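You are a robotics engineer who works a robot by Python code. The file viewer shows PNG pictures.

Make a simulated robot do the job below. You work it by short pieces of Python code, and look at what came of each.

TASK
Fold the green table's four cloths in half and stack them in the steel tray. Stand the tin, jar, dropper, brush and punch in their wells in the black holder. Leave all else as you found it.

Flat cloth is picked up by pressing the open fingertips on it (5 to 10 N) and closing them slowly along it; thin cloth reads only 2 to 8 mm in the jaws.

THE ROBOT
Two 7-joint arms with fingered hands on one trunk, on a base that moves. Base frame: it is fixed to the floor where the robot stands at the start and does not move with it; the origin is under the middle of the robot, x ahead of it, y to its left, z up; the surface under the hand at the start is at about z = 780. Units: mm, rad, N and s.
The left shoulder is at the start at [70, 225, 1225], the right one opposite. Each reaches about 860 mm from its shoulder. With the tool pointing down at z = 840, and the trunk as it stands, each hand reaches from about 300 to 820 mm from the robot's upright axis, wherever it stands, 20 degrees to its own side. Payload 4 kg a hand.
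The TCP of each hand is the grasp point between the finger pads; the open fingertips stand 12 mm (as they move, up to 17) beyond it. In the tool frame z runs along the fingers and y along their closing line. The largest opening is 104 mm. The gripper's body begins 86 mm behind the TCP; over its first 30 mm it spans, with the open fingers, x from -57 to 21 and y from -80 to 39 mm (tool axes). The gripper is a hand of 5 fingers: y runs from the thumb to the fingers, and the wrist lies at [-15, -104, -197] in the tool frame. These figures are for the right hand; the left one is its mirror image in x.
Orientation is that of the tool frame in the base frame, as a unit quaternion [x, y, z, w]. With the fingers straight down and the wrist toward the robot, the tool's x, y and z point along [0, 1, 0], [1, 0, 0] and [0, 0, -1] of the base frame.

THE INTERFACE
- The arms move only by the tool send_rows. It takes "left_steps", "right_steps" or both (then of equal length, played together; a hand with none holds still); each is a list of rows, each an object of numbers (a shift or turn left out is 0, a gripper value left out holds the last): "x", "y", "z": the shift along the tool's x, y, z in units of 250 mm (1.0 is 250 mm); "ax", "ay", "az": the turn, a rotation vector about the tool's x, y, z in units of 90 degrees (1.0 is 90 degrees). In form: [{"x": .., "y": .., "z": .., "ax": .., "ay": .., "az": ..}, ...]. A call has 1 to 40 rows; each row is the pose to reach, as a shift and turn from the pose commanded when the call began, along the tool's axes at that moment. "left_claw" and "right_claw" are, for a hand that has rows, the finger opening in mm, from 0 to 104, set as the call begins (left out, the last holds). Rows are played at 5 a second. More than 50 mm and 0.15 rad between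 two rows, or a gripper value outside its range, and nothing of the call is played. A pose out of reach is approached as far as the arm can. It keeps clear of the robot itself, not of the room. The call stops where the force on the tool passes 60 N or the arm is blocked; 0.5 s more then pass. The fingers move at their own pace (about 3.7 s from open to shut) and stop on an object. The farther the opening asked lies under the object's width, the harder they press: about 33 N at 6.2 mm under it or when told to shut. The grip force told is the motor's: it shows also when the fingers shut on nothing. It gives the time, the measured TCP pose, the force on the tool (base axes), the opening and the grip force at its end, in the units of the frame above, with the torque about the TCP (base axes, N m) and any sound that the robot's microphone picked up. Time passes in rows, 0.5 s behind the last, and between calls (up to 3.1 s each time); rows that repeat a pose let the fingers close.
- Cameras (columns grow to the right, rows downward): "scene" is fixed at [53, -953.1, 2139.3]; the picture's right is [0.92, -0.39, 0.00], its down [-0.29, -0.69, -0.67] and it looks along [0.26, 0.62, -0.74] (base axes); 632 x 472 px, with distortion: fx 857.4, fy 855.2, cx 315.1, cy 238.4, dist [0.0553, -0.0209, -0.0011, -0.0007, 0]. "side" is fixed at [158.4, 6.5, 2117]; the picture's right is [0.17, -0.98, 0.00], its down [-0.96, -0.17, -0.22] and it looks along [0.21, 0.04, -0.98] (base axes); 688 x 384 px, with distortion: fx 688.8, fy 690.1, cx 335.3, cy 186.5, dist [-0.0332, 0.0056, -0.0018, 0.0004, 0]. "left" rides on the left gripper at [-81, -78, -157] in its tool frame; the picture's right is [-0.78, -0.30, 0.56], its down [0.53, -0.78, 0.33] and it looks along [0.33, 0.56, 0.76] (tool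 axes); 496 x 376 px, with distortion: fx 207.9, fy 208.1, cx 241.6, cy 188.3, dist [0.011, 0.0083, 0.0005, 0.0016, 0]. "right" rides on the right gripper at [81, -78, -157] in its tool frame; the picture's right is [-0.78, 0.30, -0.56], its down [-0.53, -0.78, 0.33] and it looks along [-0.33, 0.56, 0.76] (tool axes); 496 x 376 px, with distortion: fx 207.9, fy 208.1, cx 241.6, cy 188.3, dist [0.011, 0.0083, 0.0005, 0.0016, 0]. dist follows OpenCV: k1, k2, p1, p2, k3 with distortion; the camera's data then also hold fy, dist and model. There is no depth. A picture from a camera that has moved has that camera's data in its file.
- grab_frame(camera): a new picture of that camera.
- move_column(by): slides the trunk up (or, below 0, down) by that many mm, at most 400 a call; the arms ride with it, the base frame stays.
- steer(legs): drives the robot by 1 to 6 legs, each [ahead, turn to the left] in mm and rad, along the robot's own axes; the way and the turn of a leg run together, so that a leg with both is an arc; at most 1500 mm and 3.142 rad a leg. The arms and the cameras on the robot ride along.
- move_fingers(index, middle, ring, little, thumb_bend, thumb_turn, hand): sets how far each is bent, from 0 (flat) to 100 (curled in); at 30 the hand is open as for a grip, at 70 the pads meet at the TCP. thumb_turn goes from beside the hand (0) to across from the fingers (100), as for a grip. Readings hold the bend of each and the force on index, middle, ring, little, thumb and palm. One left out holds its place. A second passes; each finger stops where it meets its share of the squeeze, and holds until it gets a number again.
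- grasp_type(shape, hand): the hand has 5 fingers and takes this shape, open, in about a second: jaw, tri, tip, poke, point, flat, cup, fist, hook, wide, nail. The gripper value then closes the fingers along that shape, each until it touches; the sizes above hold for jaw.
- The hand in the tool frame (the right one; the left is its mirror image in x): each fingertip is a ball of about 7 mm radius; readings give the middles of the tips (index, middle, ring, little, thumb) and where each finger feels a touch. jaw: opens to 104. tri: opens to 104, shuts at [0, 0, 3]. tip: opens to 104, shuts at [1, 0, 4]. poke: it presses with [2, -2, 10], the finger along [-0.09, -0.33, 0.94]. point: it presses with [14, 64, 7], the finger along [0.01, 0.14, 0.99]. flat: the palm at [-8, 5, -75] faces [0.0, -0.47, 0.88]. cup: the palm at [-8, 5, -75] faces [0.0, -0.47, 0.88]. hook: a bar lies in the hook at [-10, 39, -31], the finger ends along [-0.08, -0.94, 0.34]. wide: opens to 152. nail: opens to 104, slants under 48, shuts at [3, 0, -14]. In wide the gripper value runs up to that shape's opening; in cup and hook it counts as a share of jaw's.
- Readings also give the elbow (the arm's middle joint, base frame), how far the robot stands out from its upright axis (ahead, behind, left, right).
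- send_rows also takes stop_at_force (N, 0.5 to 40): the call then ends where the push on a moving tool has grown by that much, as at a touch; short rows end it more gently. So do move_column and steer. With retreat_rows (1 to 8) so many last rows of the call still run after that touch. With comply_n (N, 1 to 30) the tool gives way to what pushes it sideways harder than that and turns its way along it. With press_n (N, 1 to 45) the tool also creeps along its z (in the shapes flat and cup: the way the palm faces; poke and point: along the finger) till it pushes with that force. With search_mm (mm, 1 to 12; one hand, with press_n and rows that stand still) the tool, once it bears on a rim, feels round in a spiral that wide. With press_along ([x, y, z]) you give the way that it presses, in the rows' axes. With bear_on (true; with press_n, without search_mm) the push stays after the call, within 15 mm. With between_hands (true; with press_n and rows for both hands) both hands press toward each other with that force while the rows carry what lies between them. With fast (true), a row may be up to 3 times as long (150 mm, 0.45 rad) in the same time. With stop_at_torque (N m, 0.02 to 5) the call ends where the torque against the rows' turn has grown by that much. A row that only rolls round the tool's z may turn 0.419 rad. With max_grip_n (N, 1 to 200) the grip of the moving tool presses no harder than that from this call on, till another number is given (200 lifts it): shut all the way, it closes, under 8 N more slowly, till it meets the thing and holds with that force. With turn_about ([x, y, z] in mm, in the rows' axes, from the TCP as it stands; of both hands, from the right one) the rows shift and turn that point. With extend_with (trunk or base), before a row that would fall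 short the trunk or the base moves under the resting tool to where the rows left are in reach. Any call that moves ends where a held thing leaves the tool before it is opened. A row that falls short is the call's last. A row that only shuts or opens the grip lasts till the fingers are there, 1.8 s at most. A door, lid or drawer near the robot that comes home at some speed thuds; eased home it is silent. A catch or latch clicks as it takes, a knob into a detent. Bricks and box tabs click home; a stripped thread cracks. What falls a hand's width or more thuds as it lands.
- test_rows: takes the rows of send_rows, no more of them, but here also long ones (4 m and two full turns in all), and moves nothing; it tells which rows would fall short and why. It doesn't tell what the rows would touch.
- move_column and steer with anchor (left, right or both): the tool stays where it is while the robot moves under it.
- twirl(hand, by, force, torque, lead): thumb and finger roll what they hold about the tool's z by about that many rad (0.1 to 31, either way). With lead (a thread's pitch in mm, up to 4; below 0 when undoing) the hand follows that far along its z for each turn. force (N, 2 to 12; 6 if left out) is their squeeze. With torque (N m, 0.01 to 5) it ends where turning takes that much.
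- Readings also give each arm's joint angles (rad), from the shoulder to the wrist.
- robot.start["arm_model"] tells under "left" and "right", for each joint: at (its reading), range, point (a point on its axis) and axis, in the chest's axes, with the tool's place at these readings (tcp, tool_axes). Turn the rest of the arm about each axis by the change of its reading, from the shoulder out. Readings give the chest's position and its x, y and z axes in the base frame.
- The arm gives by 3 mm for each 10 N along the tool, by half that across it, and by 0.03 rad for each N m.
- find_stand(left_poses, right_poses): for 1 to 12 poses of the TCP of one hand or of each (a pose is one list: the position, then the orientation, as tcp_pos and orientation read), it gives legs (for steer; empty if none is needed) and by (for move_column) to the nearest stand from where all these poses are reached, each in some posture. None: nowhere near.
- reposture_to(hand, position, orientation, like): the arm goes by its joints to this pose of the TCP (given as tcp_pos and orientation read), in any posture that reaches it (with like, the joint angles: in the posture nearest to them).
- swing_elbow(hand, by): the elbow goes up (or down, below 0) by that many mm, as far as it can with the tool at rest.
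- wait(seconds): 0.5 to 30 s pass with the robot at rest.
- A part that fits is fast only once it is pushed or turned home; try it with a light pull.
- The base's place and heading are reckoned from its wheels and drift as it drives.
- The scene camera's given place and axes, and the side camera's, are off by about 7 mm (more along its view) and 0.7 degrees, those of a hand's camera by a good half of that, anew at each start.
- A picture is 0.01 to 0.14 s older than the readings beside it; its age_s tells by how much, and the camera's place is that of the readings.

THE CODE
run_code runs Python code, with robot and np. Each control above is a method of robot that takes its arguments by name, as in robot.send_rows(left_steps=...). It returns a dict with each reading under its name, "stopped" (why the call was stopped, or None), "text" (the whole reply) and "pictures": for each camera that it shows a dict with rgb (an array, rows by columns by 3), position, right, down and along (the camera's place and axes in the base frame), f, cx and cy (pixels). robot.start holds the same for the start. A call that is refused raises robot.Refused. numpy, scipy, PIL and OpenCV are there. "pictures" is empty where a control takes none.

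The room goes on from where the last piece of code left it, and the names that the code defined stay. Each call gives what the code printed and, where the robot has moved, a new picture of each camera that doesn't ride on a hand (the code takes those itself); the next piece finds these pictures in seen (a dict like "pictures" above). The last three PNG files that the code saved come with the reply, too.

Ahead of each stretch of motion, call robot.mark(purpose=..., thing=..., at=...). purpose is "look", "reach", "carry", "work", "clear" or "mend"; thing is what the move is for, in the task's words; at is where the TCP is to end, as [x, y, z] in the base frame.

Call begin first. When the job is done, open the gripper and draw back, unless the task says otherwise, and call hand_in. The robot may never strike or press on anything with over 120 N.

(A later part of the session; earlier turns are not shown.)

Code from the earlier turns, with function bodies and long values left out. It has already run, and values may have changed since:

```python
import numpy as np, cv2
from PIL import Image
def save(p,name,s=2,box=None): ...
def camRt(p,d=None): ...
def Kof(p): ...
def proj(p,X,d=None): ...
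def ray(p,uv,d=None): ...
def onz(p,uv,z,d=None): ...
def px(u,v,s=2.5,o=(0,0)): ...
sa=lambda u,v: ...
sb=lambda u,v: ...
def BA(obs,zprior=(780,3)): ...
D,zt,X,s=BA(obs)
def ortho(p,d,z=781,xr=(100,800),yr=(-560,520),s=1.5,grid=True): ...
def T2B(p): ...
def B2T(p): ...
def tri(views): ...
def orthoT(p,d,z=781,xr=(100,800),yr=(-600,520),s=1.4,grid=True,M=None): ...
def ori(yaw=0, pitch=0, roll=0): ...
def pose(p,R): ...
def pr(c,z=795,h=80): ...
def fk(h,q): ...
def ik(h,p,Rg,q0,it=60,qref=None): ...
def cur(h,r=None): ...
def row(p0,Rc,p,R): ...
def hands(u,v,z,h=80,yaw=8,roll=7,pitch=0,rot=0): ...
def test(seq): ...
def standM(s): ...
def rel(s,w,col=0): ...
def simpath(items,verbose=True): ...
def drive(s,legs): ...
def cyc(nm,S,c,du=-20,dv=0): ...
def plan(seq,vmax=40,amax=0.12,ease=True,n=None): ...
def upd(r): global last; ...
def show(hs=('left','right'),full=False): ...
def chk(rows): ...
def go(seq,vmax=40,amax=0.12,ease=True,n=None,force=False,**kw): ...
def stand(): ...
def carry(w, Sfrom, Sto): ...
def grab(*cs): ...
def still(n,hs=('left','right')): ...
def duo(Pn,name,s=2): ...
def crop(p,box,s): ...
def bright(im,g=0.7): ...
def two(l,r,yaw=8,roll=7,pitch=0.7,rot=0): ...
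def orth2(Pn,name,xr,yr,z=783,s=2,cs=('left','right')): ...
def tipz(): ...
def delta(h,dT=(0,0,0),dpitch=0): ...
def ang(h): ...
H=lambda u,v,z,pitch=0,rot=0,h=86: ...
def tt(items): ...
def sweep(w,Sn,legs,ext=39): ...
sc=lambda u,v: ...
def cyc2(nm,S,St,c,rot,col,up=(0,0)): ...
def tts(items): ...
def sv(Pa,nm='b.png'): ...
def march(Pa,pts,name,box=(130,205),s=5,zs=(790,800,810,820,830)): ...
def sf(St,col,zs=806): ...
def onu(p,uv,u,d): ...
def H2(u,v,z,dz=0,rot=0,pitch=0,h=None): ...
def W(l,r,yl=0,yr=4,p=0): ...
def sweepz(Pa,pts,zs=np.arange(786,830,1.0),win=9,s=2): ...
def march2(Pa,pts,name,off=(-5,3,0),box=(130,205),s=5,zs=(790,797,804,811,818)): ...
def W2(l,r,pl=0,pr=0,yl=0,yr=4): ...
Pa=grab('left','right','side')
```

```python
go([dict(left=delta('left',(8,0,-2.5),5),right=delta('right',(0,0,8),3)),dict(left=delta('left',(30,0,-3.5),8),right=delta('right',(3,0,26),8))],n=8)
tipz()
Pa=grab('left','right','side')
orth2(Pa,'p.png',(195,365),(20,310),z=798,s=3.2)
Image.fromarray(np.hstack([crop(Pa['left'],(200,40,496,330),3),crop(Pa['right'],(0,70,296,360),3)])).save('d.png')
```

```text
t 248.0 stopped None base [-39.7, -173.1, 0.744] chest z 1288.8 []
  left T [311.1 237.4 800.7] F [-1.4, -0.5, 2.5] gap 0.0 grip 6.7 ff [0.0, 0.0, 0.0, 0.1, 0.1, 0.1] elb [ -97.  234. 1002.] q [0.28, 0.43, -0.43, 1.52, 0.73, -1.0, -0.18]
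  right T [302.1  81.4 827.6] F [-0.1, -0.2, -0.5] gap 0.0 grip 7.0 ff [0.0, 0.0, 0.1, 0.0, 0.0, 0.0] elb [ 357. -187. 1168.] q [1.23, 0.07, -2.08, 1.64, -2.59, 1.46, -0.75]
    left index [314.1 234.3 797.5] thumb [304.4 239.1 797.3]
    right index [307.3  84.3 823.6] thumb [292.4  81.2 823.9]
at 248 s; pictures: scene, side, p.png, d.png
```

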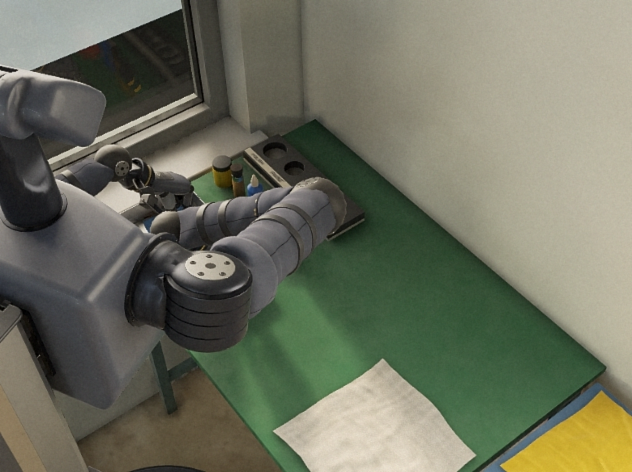

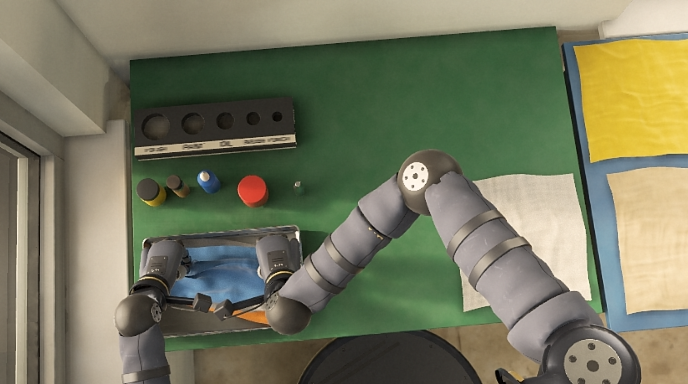

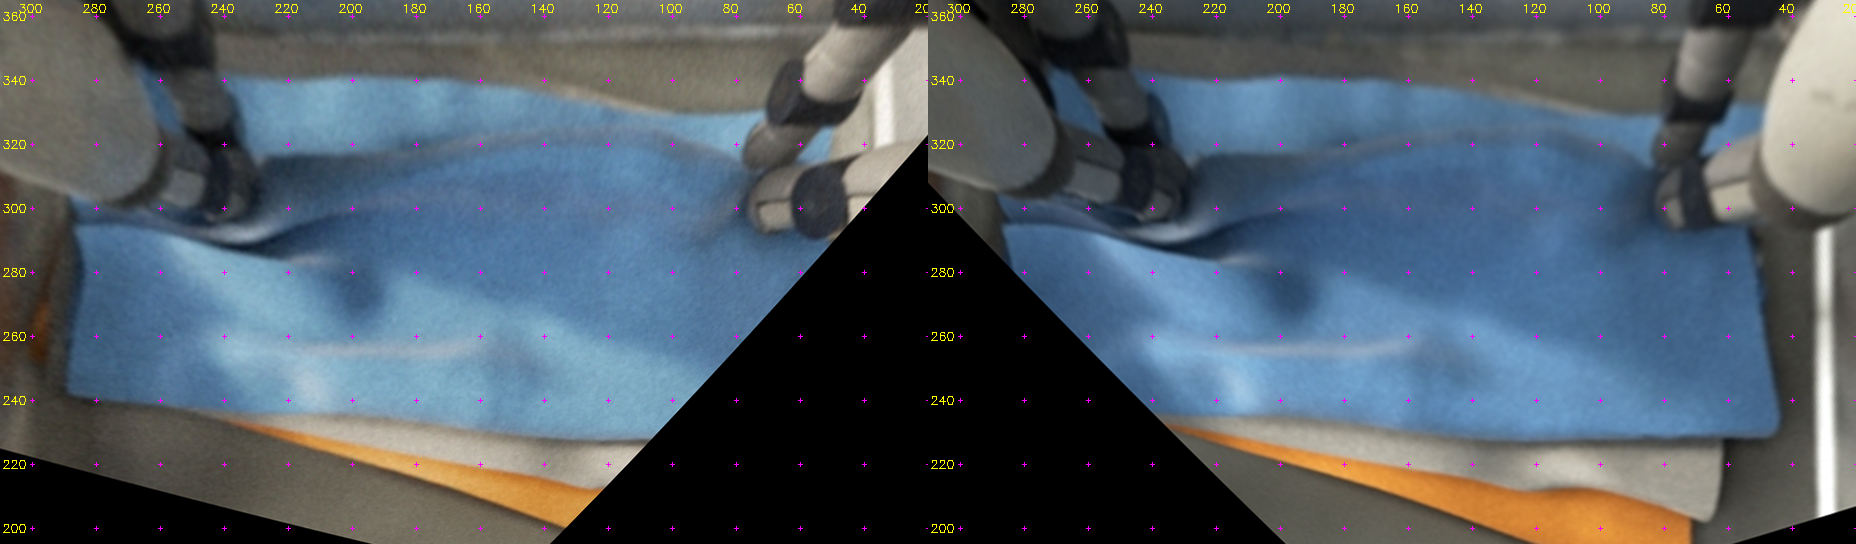

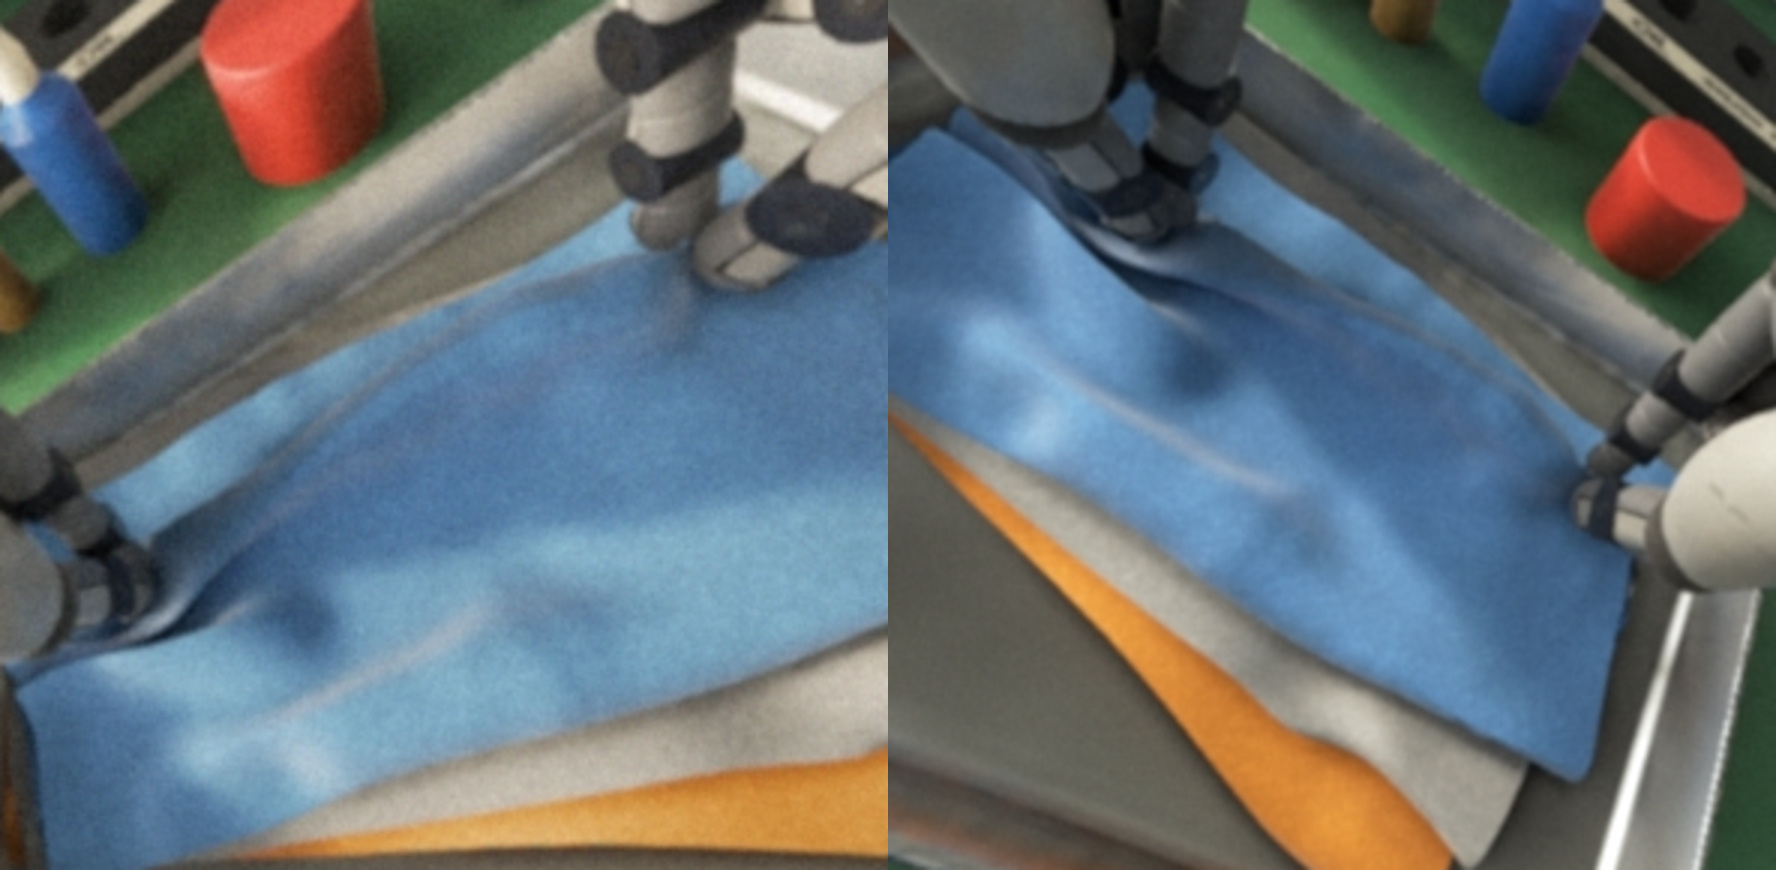

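```python
Pa=grab('left','right','side','scene');sv(Pa)
Image.fromarray(np.hstack([crop(Pa['left'],(330,60,496,190),5),crop(Pa['right'],(160,170,326,300),5)])).save('d.png')
print(sweepz(Pa,[(295,90),(318,95),(229,50),(270,50),(255,190)]))
march2(Pa,[(560,270),(600,270)],'m.png')
```

```text
numpy/lib/_function_base_impl.py:3065: RuntimeWarning: invalid value encountered in divide
  c /= stddev[:, None]
numpy/lib/_function_base_impl.py:3066: RuntimeWarning: invalid value encountered in divide
  c /= stddev[None, :]
[[0.89, 823.0, 287.34, 100.75], [0.91, 818.0, 310.13, 102.6], [nan, 786.0, 228.61, 36.68], [0.14, 823.0, 265.41, 65.67], [0.98, 797.0, 255.82, 190.46]]
(560, 270) [310. 133. 818.]
(600, 270) [309. 118. 818.]
at 248 s; pictures: b.png, d.png, m.png
```

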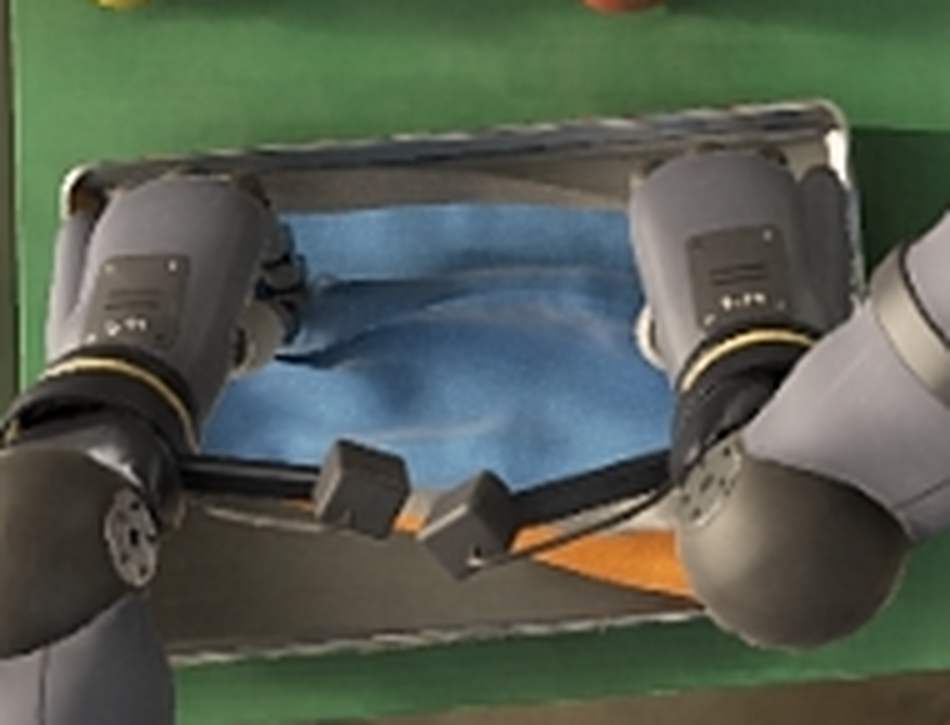

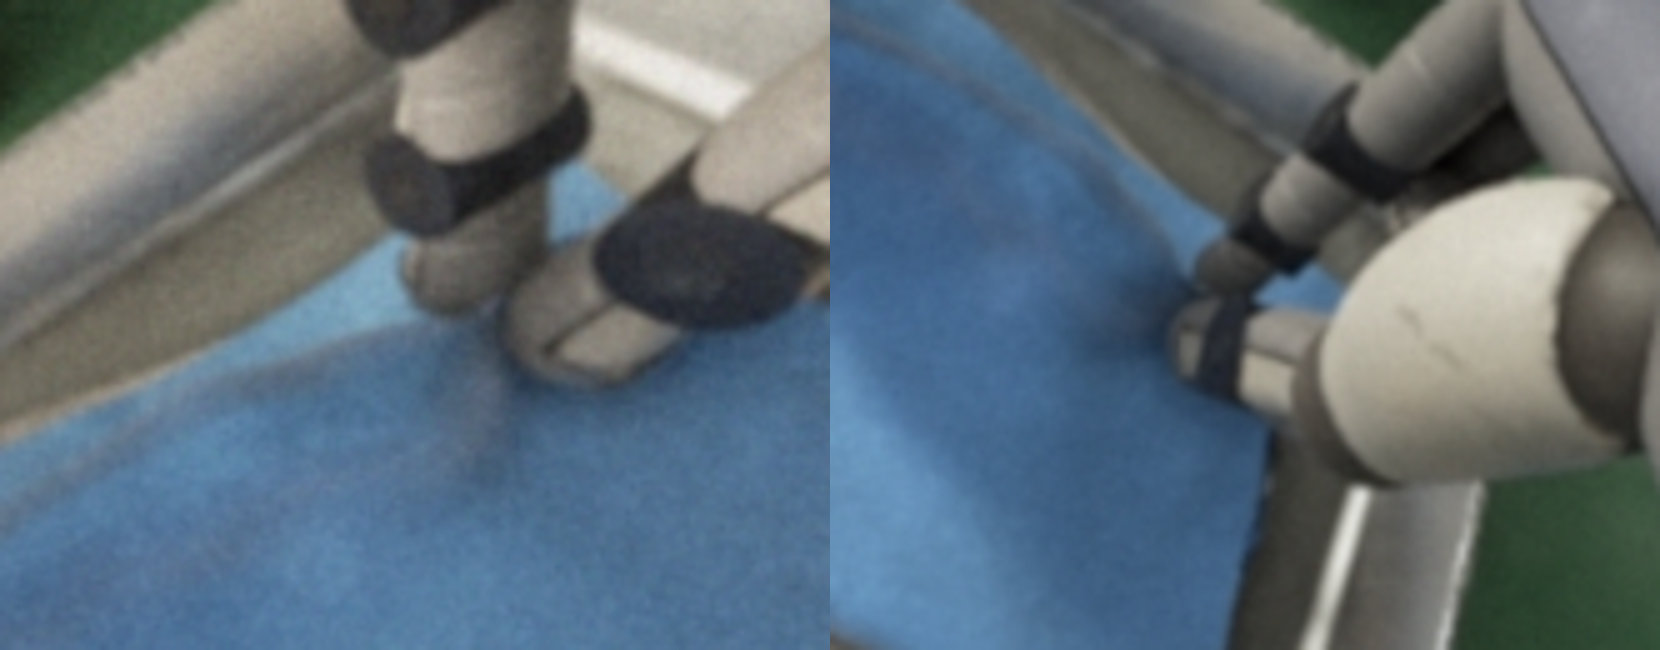

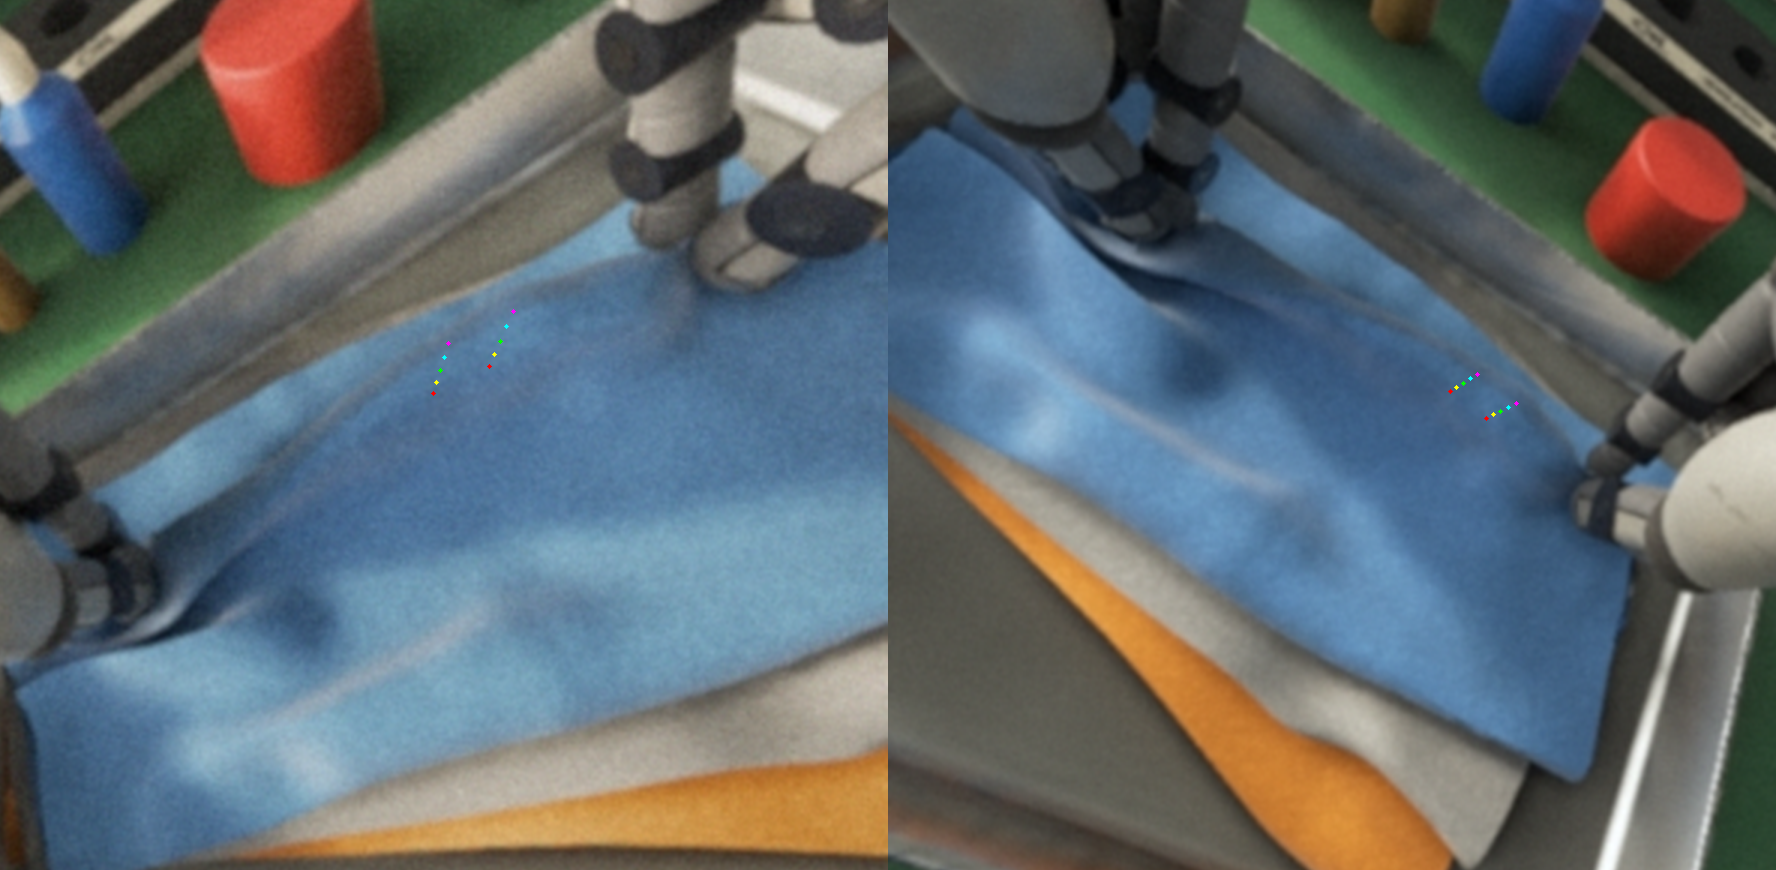

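```python
go([dict(left=delta('left',(-22,0,-0.5)),right=delta('right',(-3,0,0)))],n=6)
go([dict(left=delta('left',(-3,0,20)))],n=3,ease=False)
go([dict(left=(T2B([270,240,824]),ori(-2,0,-7)))],n=5,left_claw=32);tipz()
Pa=grab('left','right','side');sv(Pa)
orth2(Pa,'p.png',(195,365),(20,310),z=798,s=3.2)
Image.fromarray(np.hstack([crop(Pa['left'],(200,40,496,330),3),crop(Pa['right'],(0,70,296,360),3)])).save('d.png')
```

```text
t 249.5 stopped None base [-39.7, -173.1, 0.744] chest z 1288.9 []
  left T [288.9 238.  800.3] F [1.3, 1.2, 4.1] gap 0.0 grip 7.0 ff [0.0, 0.0, 0.0, 0.0, 0.1, 0.0] elb [-120.  236. 1002.] q [0.22, 0.47, -0.41, 1.58, 0.74, -0.99, -0.18]
  right T [299.3  81.8 827.6] F [0.6, 0.9, -0.6] gap 0.0 grip 6.6 ff [0.0, 0.0, 0.0, 0.0, 0.0, 0.0] elb [ 356. -187. 1167.] q [1.22, 0.06, -2.08, 1.65, -2.6, 1.47, -0.74]
t 250.6 stopped None base [-39.7, -173.1, 0.744] chest z 1288.8 []
  left T [285.6 238.2 818.8] F [1.3, -0.1, 0.0] gap 0.0 grip 3.0 ff [0.0, 0.0, 0.0, 0.0, 0.1, 0.0] elb [-124.  241. 1005.] q [0.22, 0.49, -0.4, 1.65, 0.74, -1.04, -0.14]
t 252.0 stopped None base [-39.7, -173.1, 0.744] chest z 1288.9 []
  left T [270.5 239.4 824.3] F [1.3, 0.3, 0.0] gap 32.7 grip 0.1 ff [0.0, 0.0, 0.0, 0.0, 0.0, 0.1] elb [-141.  244. 1007.] q [0.17, 0.52, -0.37, 1.71, 0.75, -1.03, -0.13]
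    left index [294.3 237.7 820.6] thumb [246.5 240.2 821. ]
    right index [304.8  84.9 823.6] thumb [289.9  81.8 823.8]
at 252 s; pictures: scene, side, b.png, p.png, d.png
```

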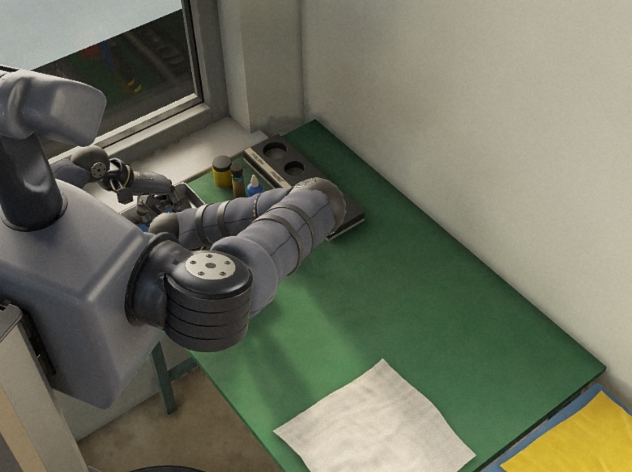

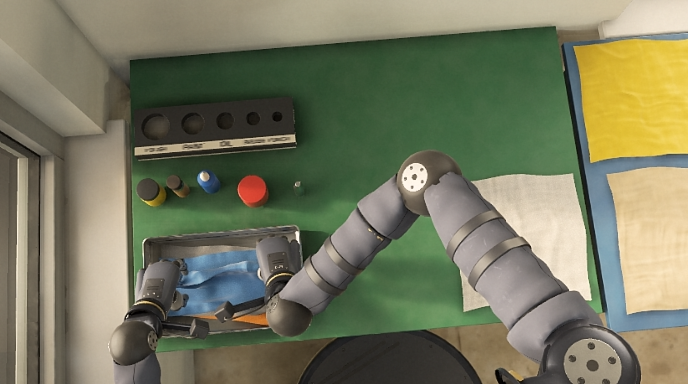

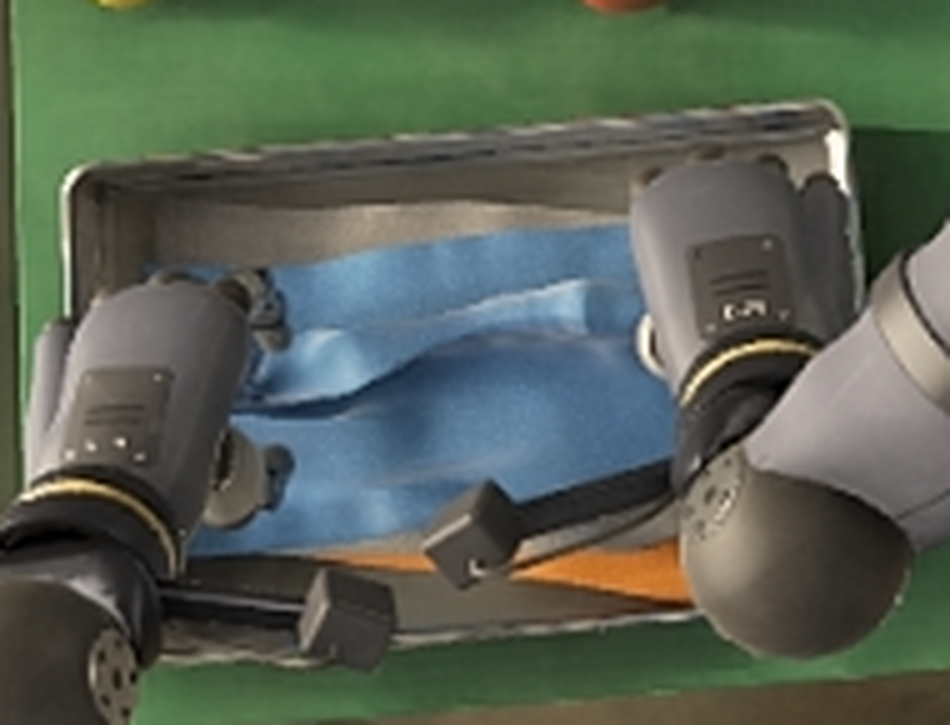

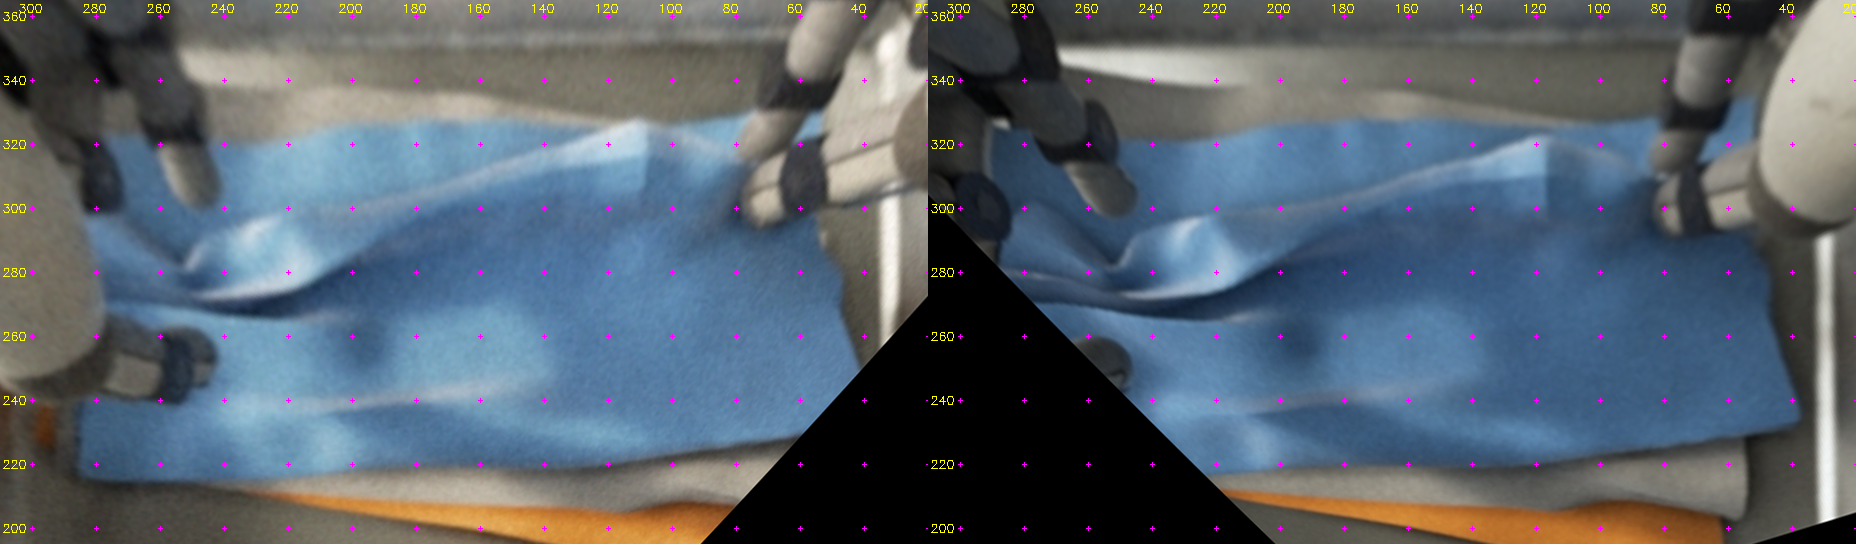

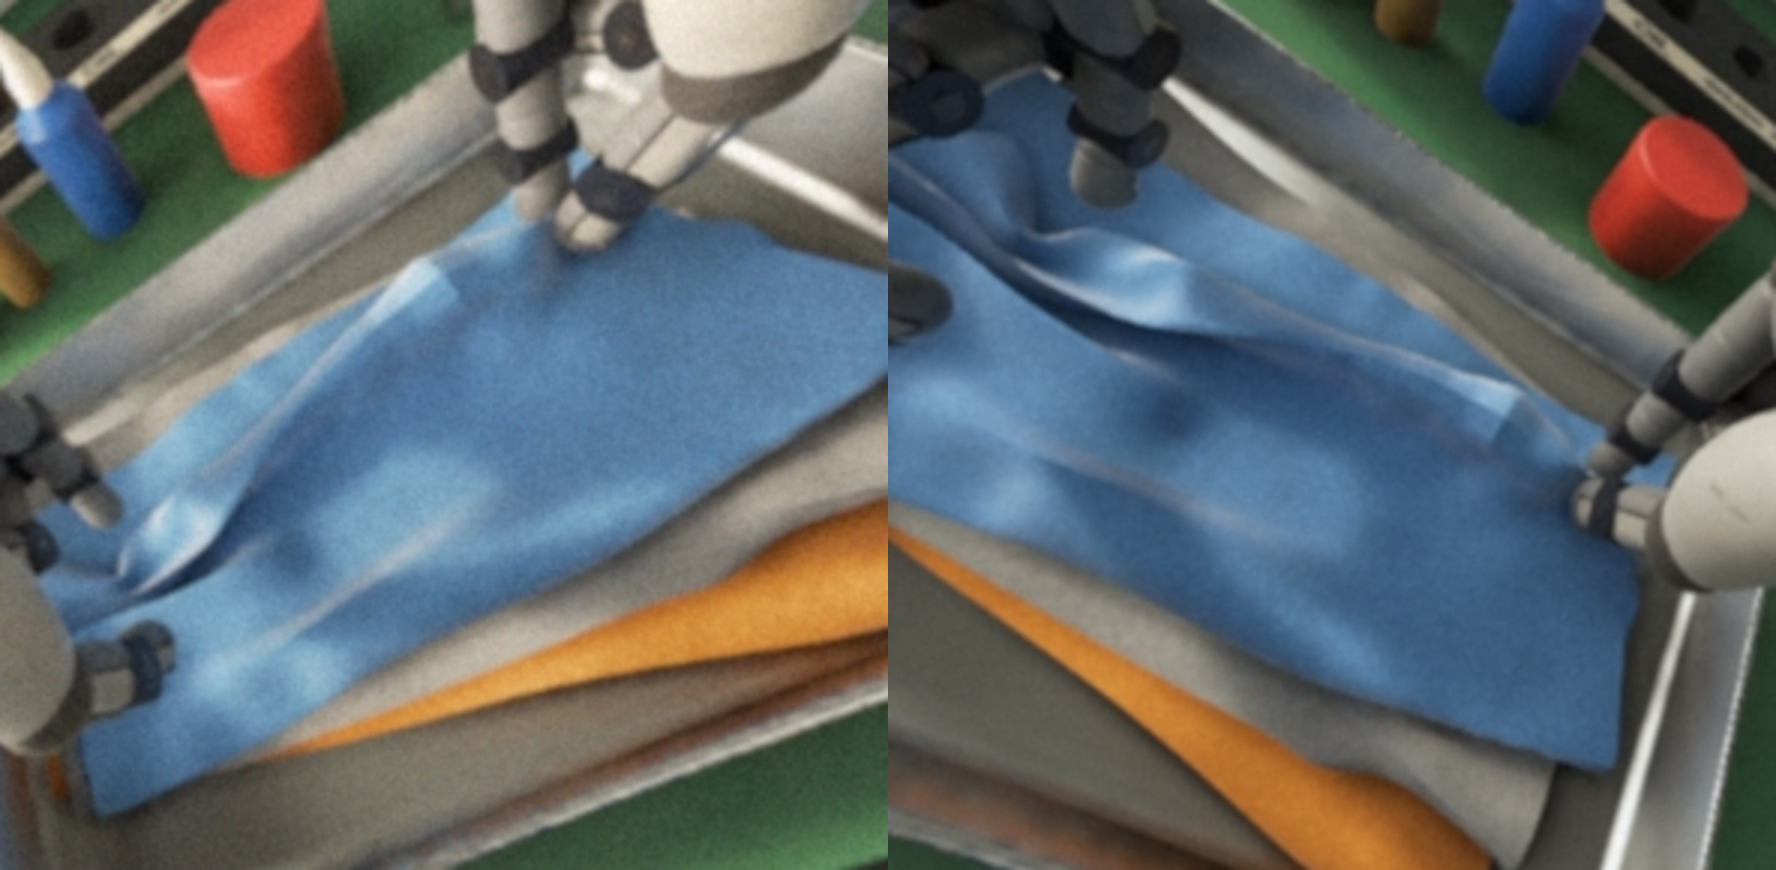

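```python
go([dict(left=(T2B([265.5,231,812]),ori(-4,0,-10))),dict(left=(T2B([265.5,231,803]),ori(-4,-1,-10)))],n=5)
r=upd(robot.send_rows(**still(5,['left']),press_n=7));show(['left']);tipz()
Pa=grab('left','right');orth2(Pa,'o.png',(195,365),(20,310),z=796,s=3.2)
go([dict(left=delta('left',(5,-0.3,0)))],n=6,ease=False,press_n=7,left_claw=66);tipz()
Pa=grab('left','right','side')
orth2(Pa,'p.png',(195,365),(20,310),z=796,s=3.2)
Image.fromarray(np.hstack([crop(Pa['left'],(200,40,496,330),3),crop(Pa['right'],(0,70,296,360),3)])).save('d.png')
```

```text
t 253.5 stopped None base [-39.7, -173.1, 0.744] chest z 1288.9 []
  left T [265.3 230.6 803.1] F [0.2, 0.5, 1.3] gap 32.3 grip 0.0 ff [0.0, 0.0, 0.0, 0.1, 0.0, 0.1] elb [-140.  242. 1005.] q [0.17, 0.52, -0.39, 1.64, 0.82, -1.01, -0.19]
t 255.0 stopped None base [-39.7, -173.1, 0.744] chest z 1288.9 []
  left T [266.  229.9 799.2] F [0.3, 0.7, 3.0] gap 30.7 grip 6.1 ff [0.1, 0.0, 0.0, 0.0, 0.0, 0.0] elb [-141.  240. 1004.] q [0.16, 0.51, -0.39, 1.63, 0.82, -0.99, -0.2]
    left index [283.2 227.1 795.9] thumb [248.  229.9 797.1]
    right index [304.7  84.7 823.6] thumb [289.7  81.6 823.8]
t 257.6 stopped None base [-39.7, -173.1, 0.744] chest z 1288.9 []
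  left T [271.6 229.1 798.4] F [0.6, -0.2, 9.1] gap 68.6 grip 6.7 ff [0.0, 0.1, 0.0, 0.0, 0.1, 0.0] elb [-137.  239. 1003.] q [0.17, 0.5, -0.39, 1.61, 0.83, -0.98, -0.21]
    left index [312.7 226.1 793.7] thumb [231.1 231.2 795.8]
    right index [304.2  84.1 824. ] thumb [289.3  81.  824.2]
at 258 s; pictures: scene, side, o.png, p.png, d.png
```

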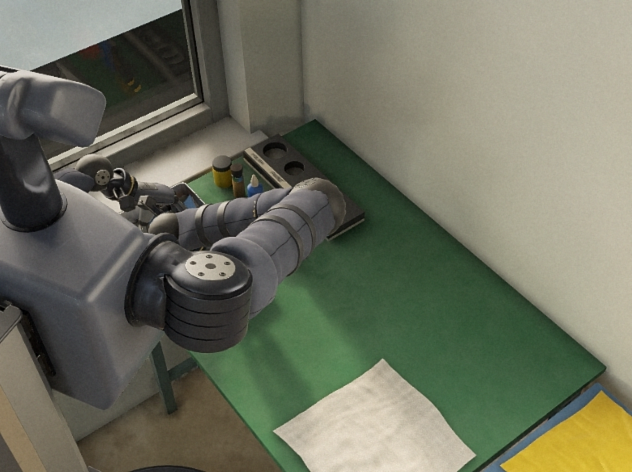

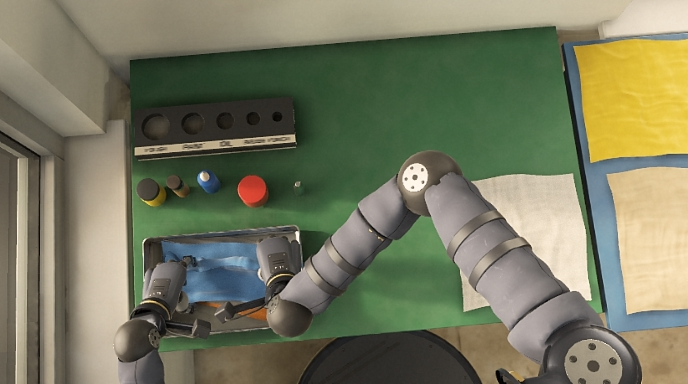

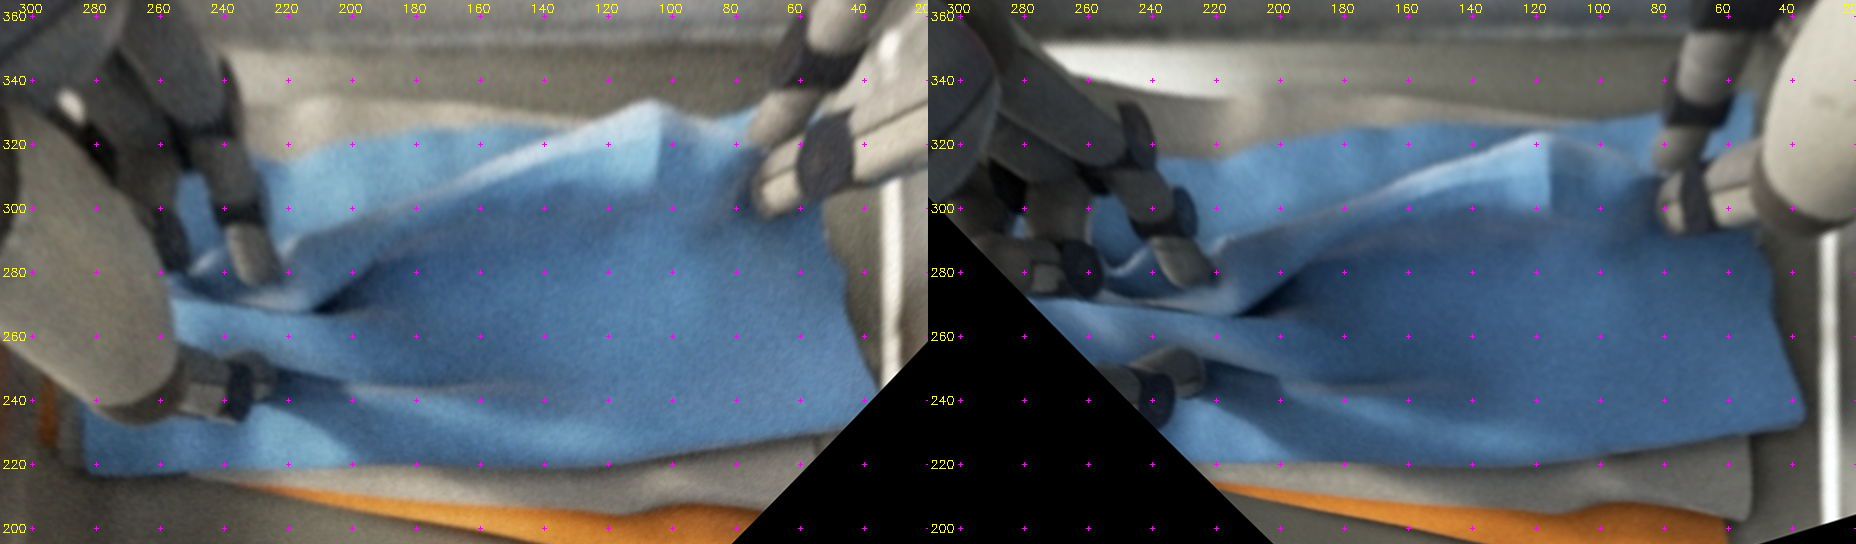

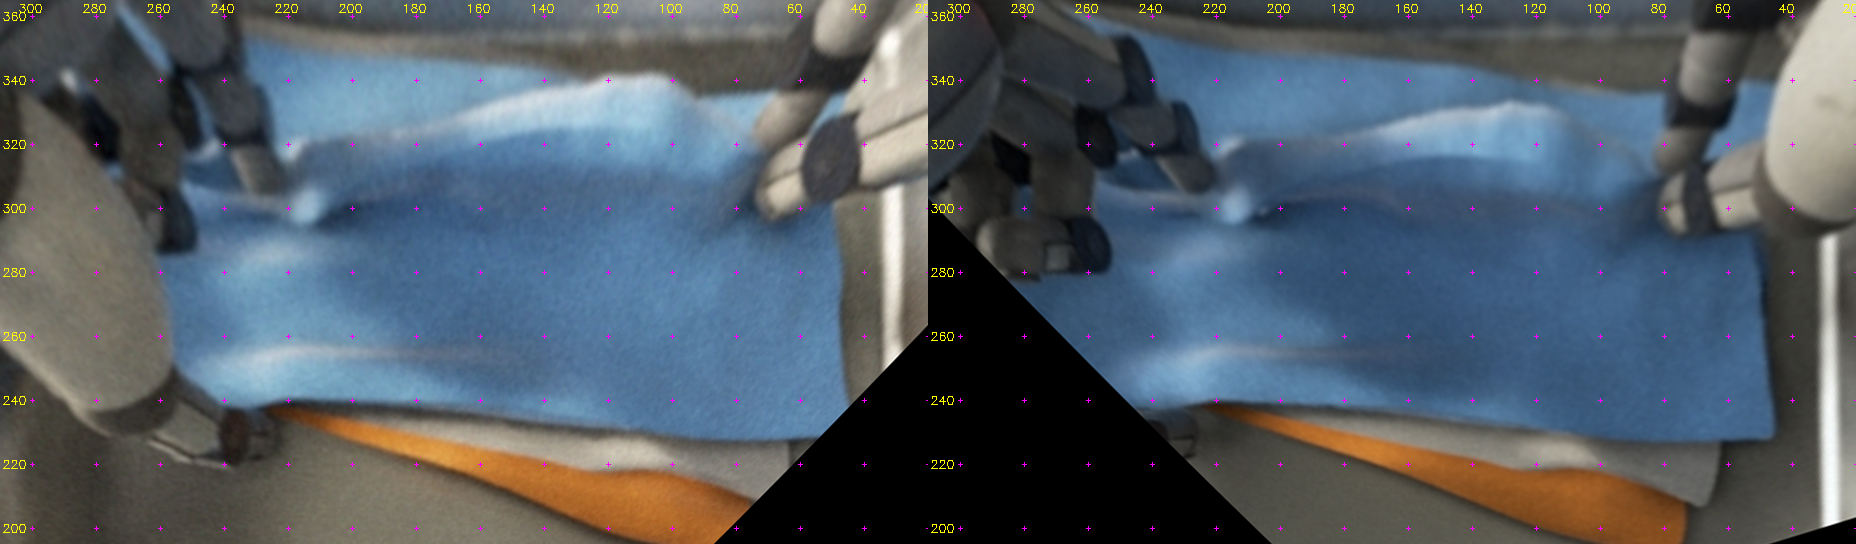

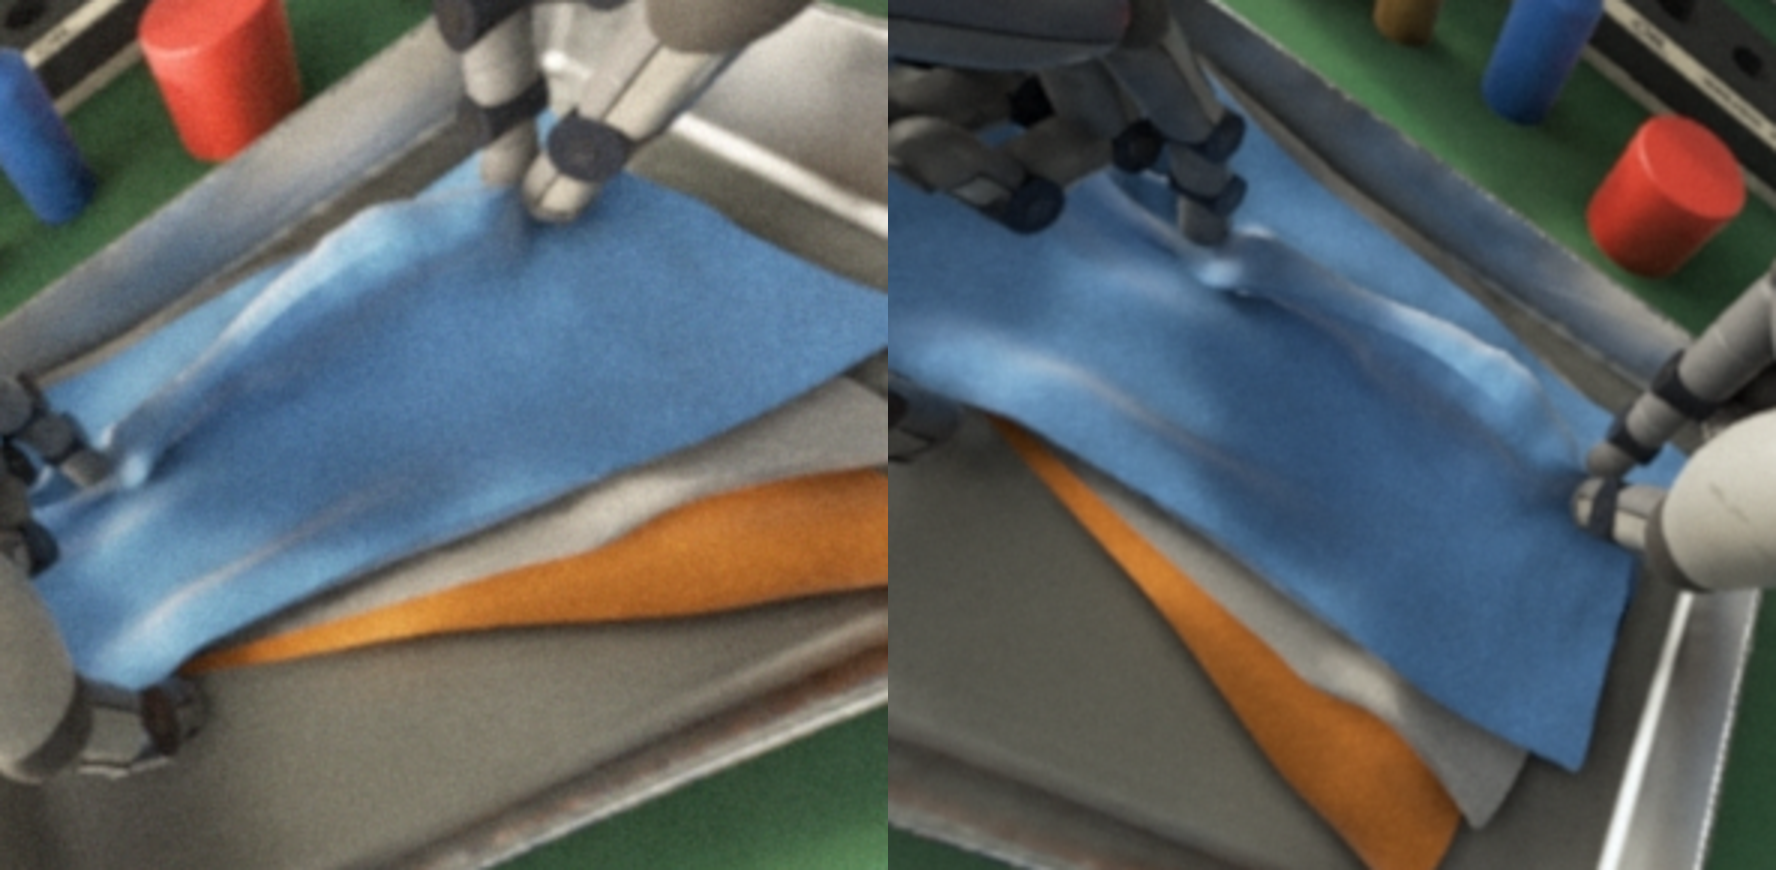

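```python
go([dict(left=delta('left',(-23,0,0),-3),right=delta('right',(-4,0,2)))],n=6)
go([dict(left=delta('left',(0,0,26)))],n=3,ease=False)
go([dict(left=(T2B([276,236,826]),ori(-4,0,-10)))],n=7,left_claw=18);tipz()
Pa=grab('left','right','side');sv(Pa)
orth2(Pa,'p.png',(195,365),(20,310),z=798,s=3.2)
Image.fromarray(np.hstack([crop(Pa['left'],(200,40,496,330),3),crop(Pa['right'],(0,70,296,360),3)])).save('d.png')
```

```text
t 259.9 stopped None base [-39.7, -173.1, 0.744] chest z 1288.9 []
  left T [249.9 229.6 800.1] F [2.5, 0.7, 10.1] gap 52.1 grip 0.4 ff [0.0, 0.0, 0.0, 0.1, 0.0, 0.0] elb [-150.  243. 1007.] q [0.14, 0.54, -0.39, 1.67, 0.82, -1.02, -0.17]
  right T [295.5  81.2 829.6] F [0.4, 0.3, 0.1] gap 0.0 grip 7.3 ff [0.0, 0.0, 0.1, 0.0, 0.0, 0.1] elb [ 355. -186. 1167.] q [1.22, 0.06, -2.08, 1.66, -2.6, 1.48, -0.74]
t 260.9 stopped stopped in row 3 (left hand): the held thing left the tool; the commanded pose is now the measured one base [-39.7, -173.2, 0.744] chest z 1288.8 []
  left T [247.7 229.7 820.2] F [0.3, -0.2, 1.2] gap 62.7 grip 0.1 ff [0.0, 0.1, 0.1, 0.1, 0.0, 0.0] elb [-148.  250. 1011.] q [0.16, 0.56, -0.38, 1.72, 0.82, -1.1, -0.12]
t 262.6 stopped None base [-39.7, -173.1, 0.744] chest z 1288.9 []
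  left T [275.5 236.  826.4] F [-0.9, 0.9, 1.1] gap 19.1 grip 0.1 ff [0.1, 0.0, 0.0, 0.0, 0.0, 0.0] elb [-132.  250. 1010.] q [0.2, 0.53, -0.38, 1.66, 0.84, -1.05, -0.18]
    left index [291.  232.8 822.7] thumb [257.9 236.5 822.9]
    right index [301.3  85.2 825.4] thumb [286.4  82.1 825.6]
at 263 s; pictures: scene, side, b.png, p.png, d.png
```

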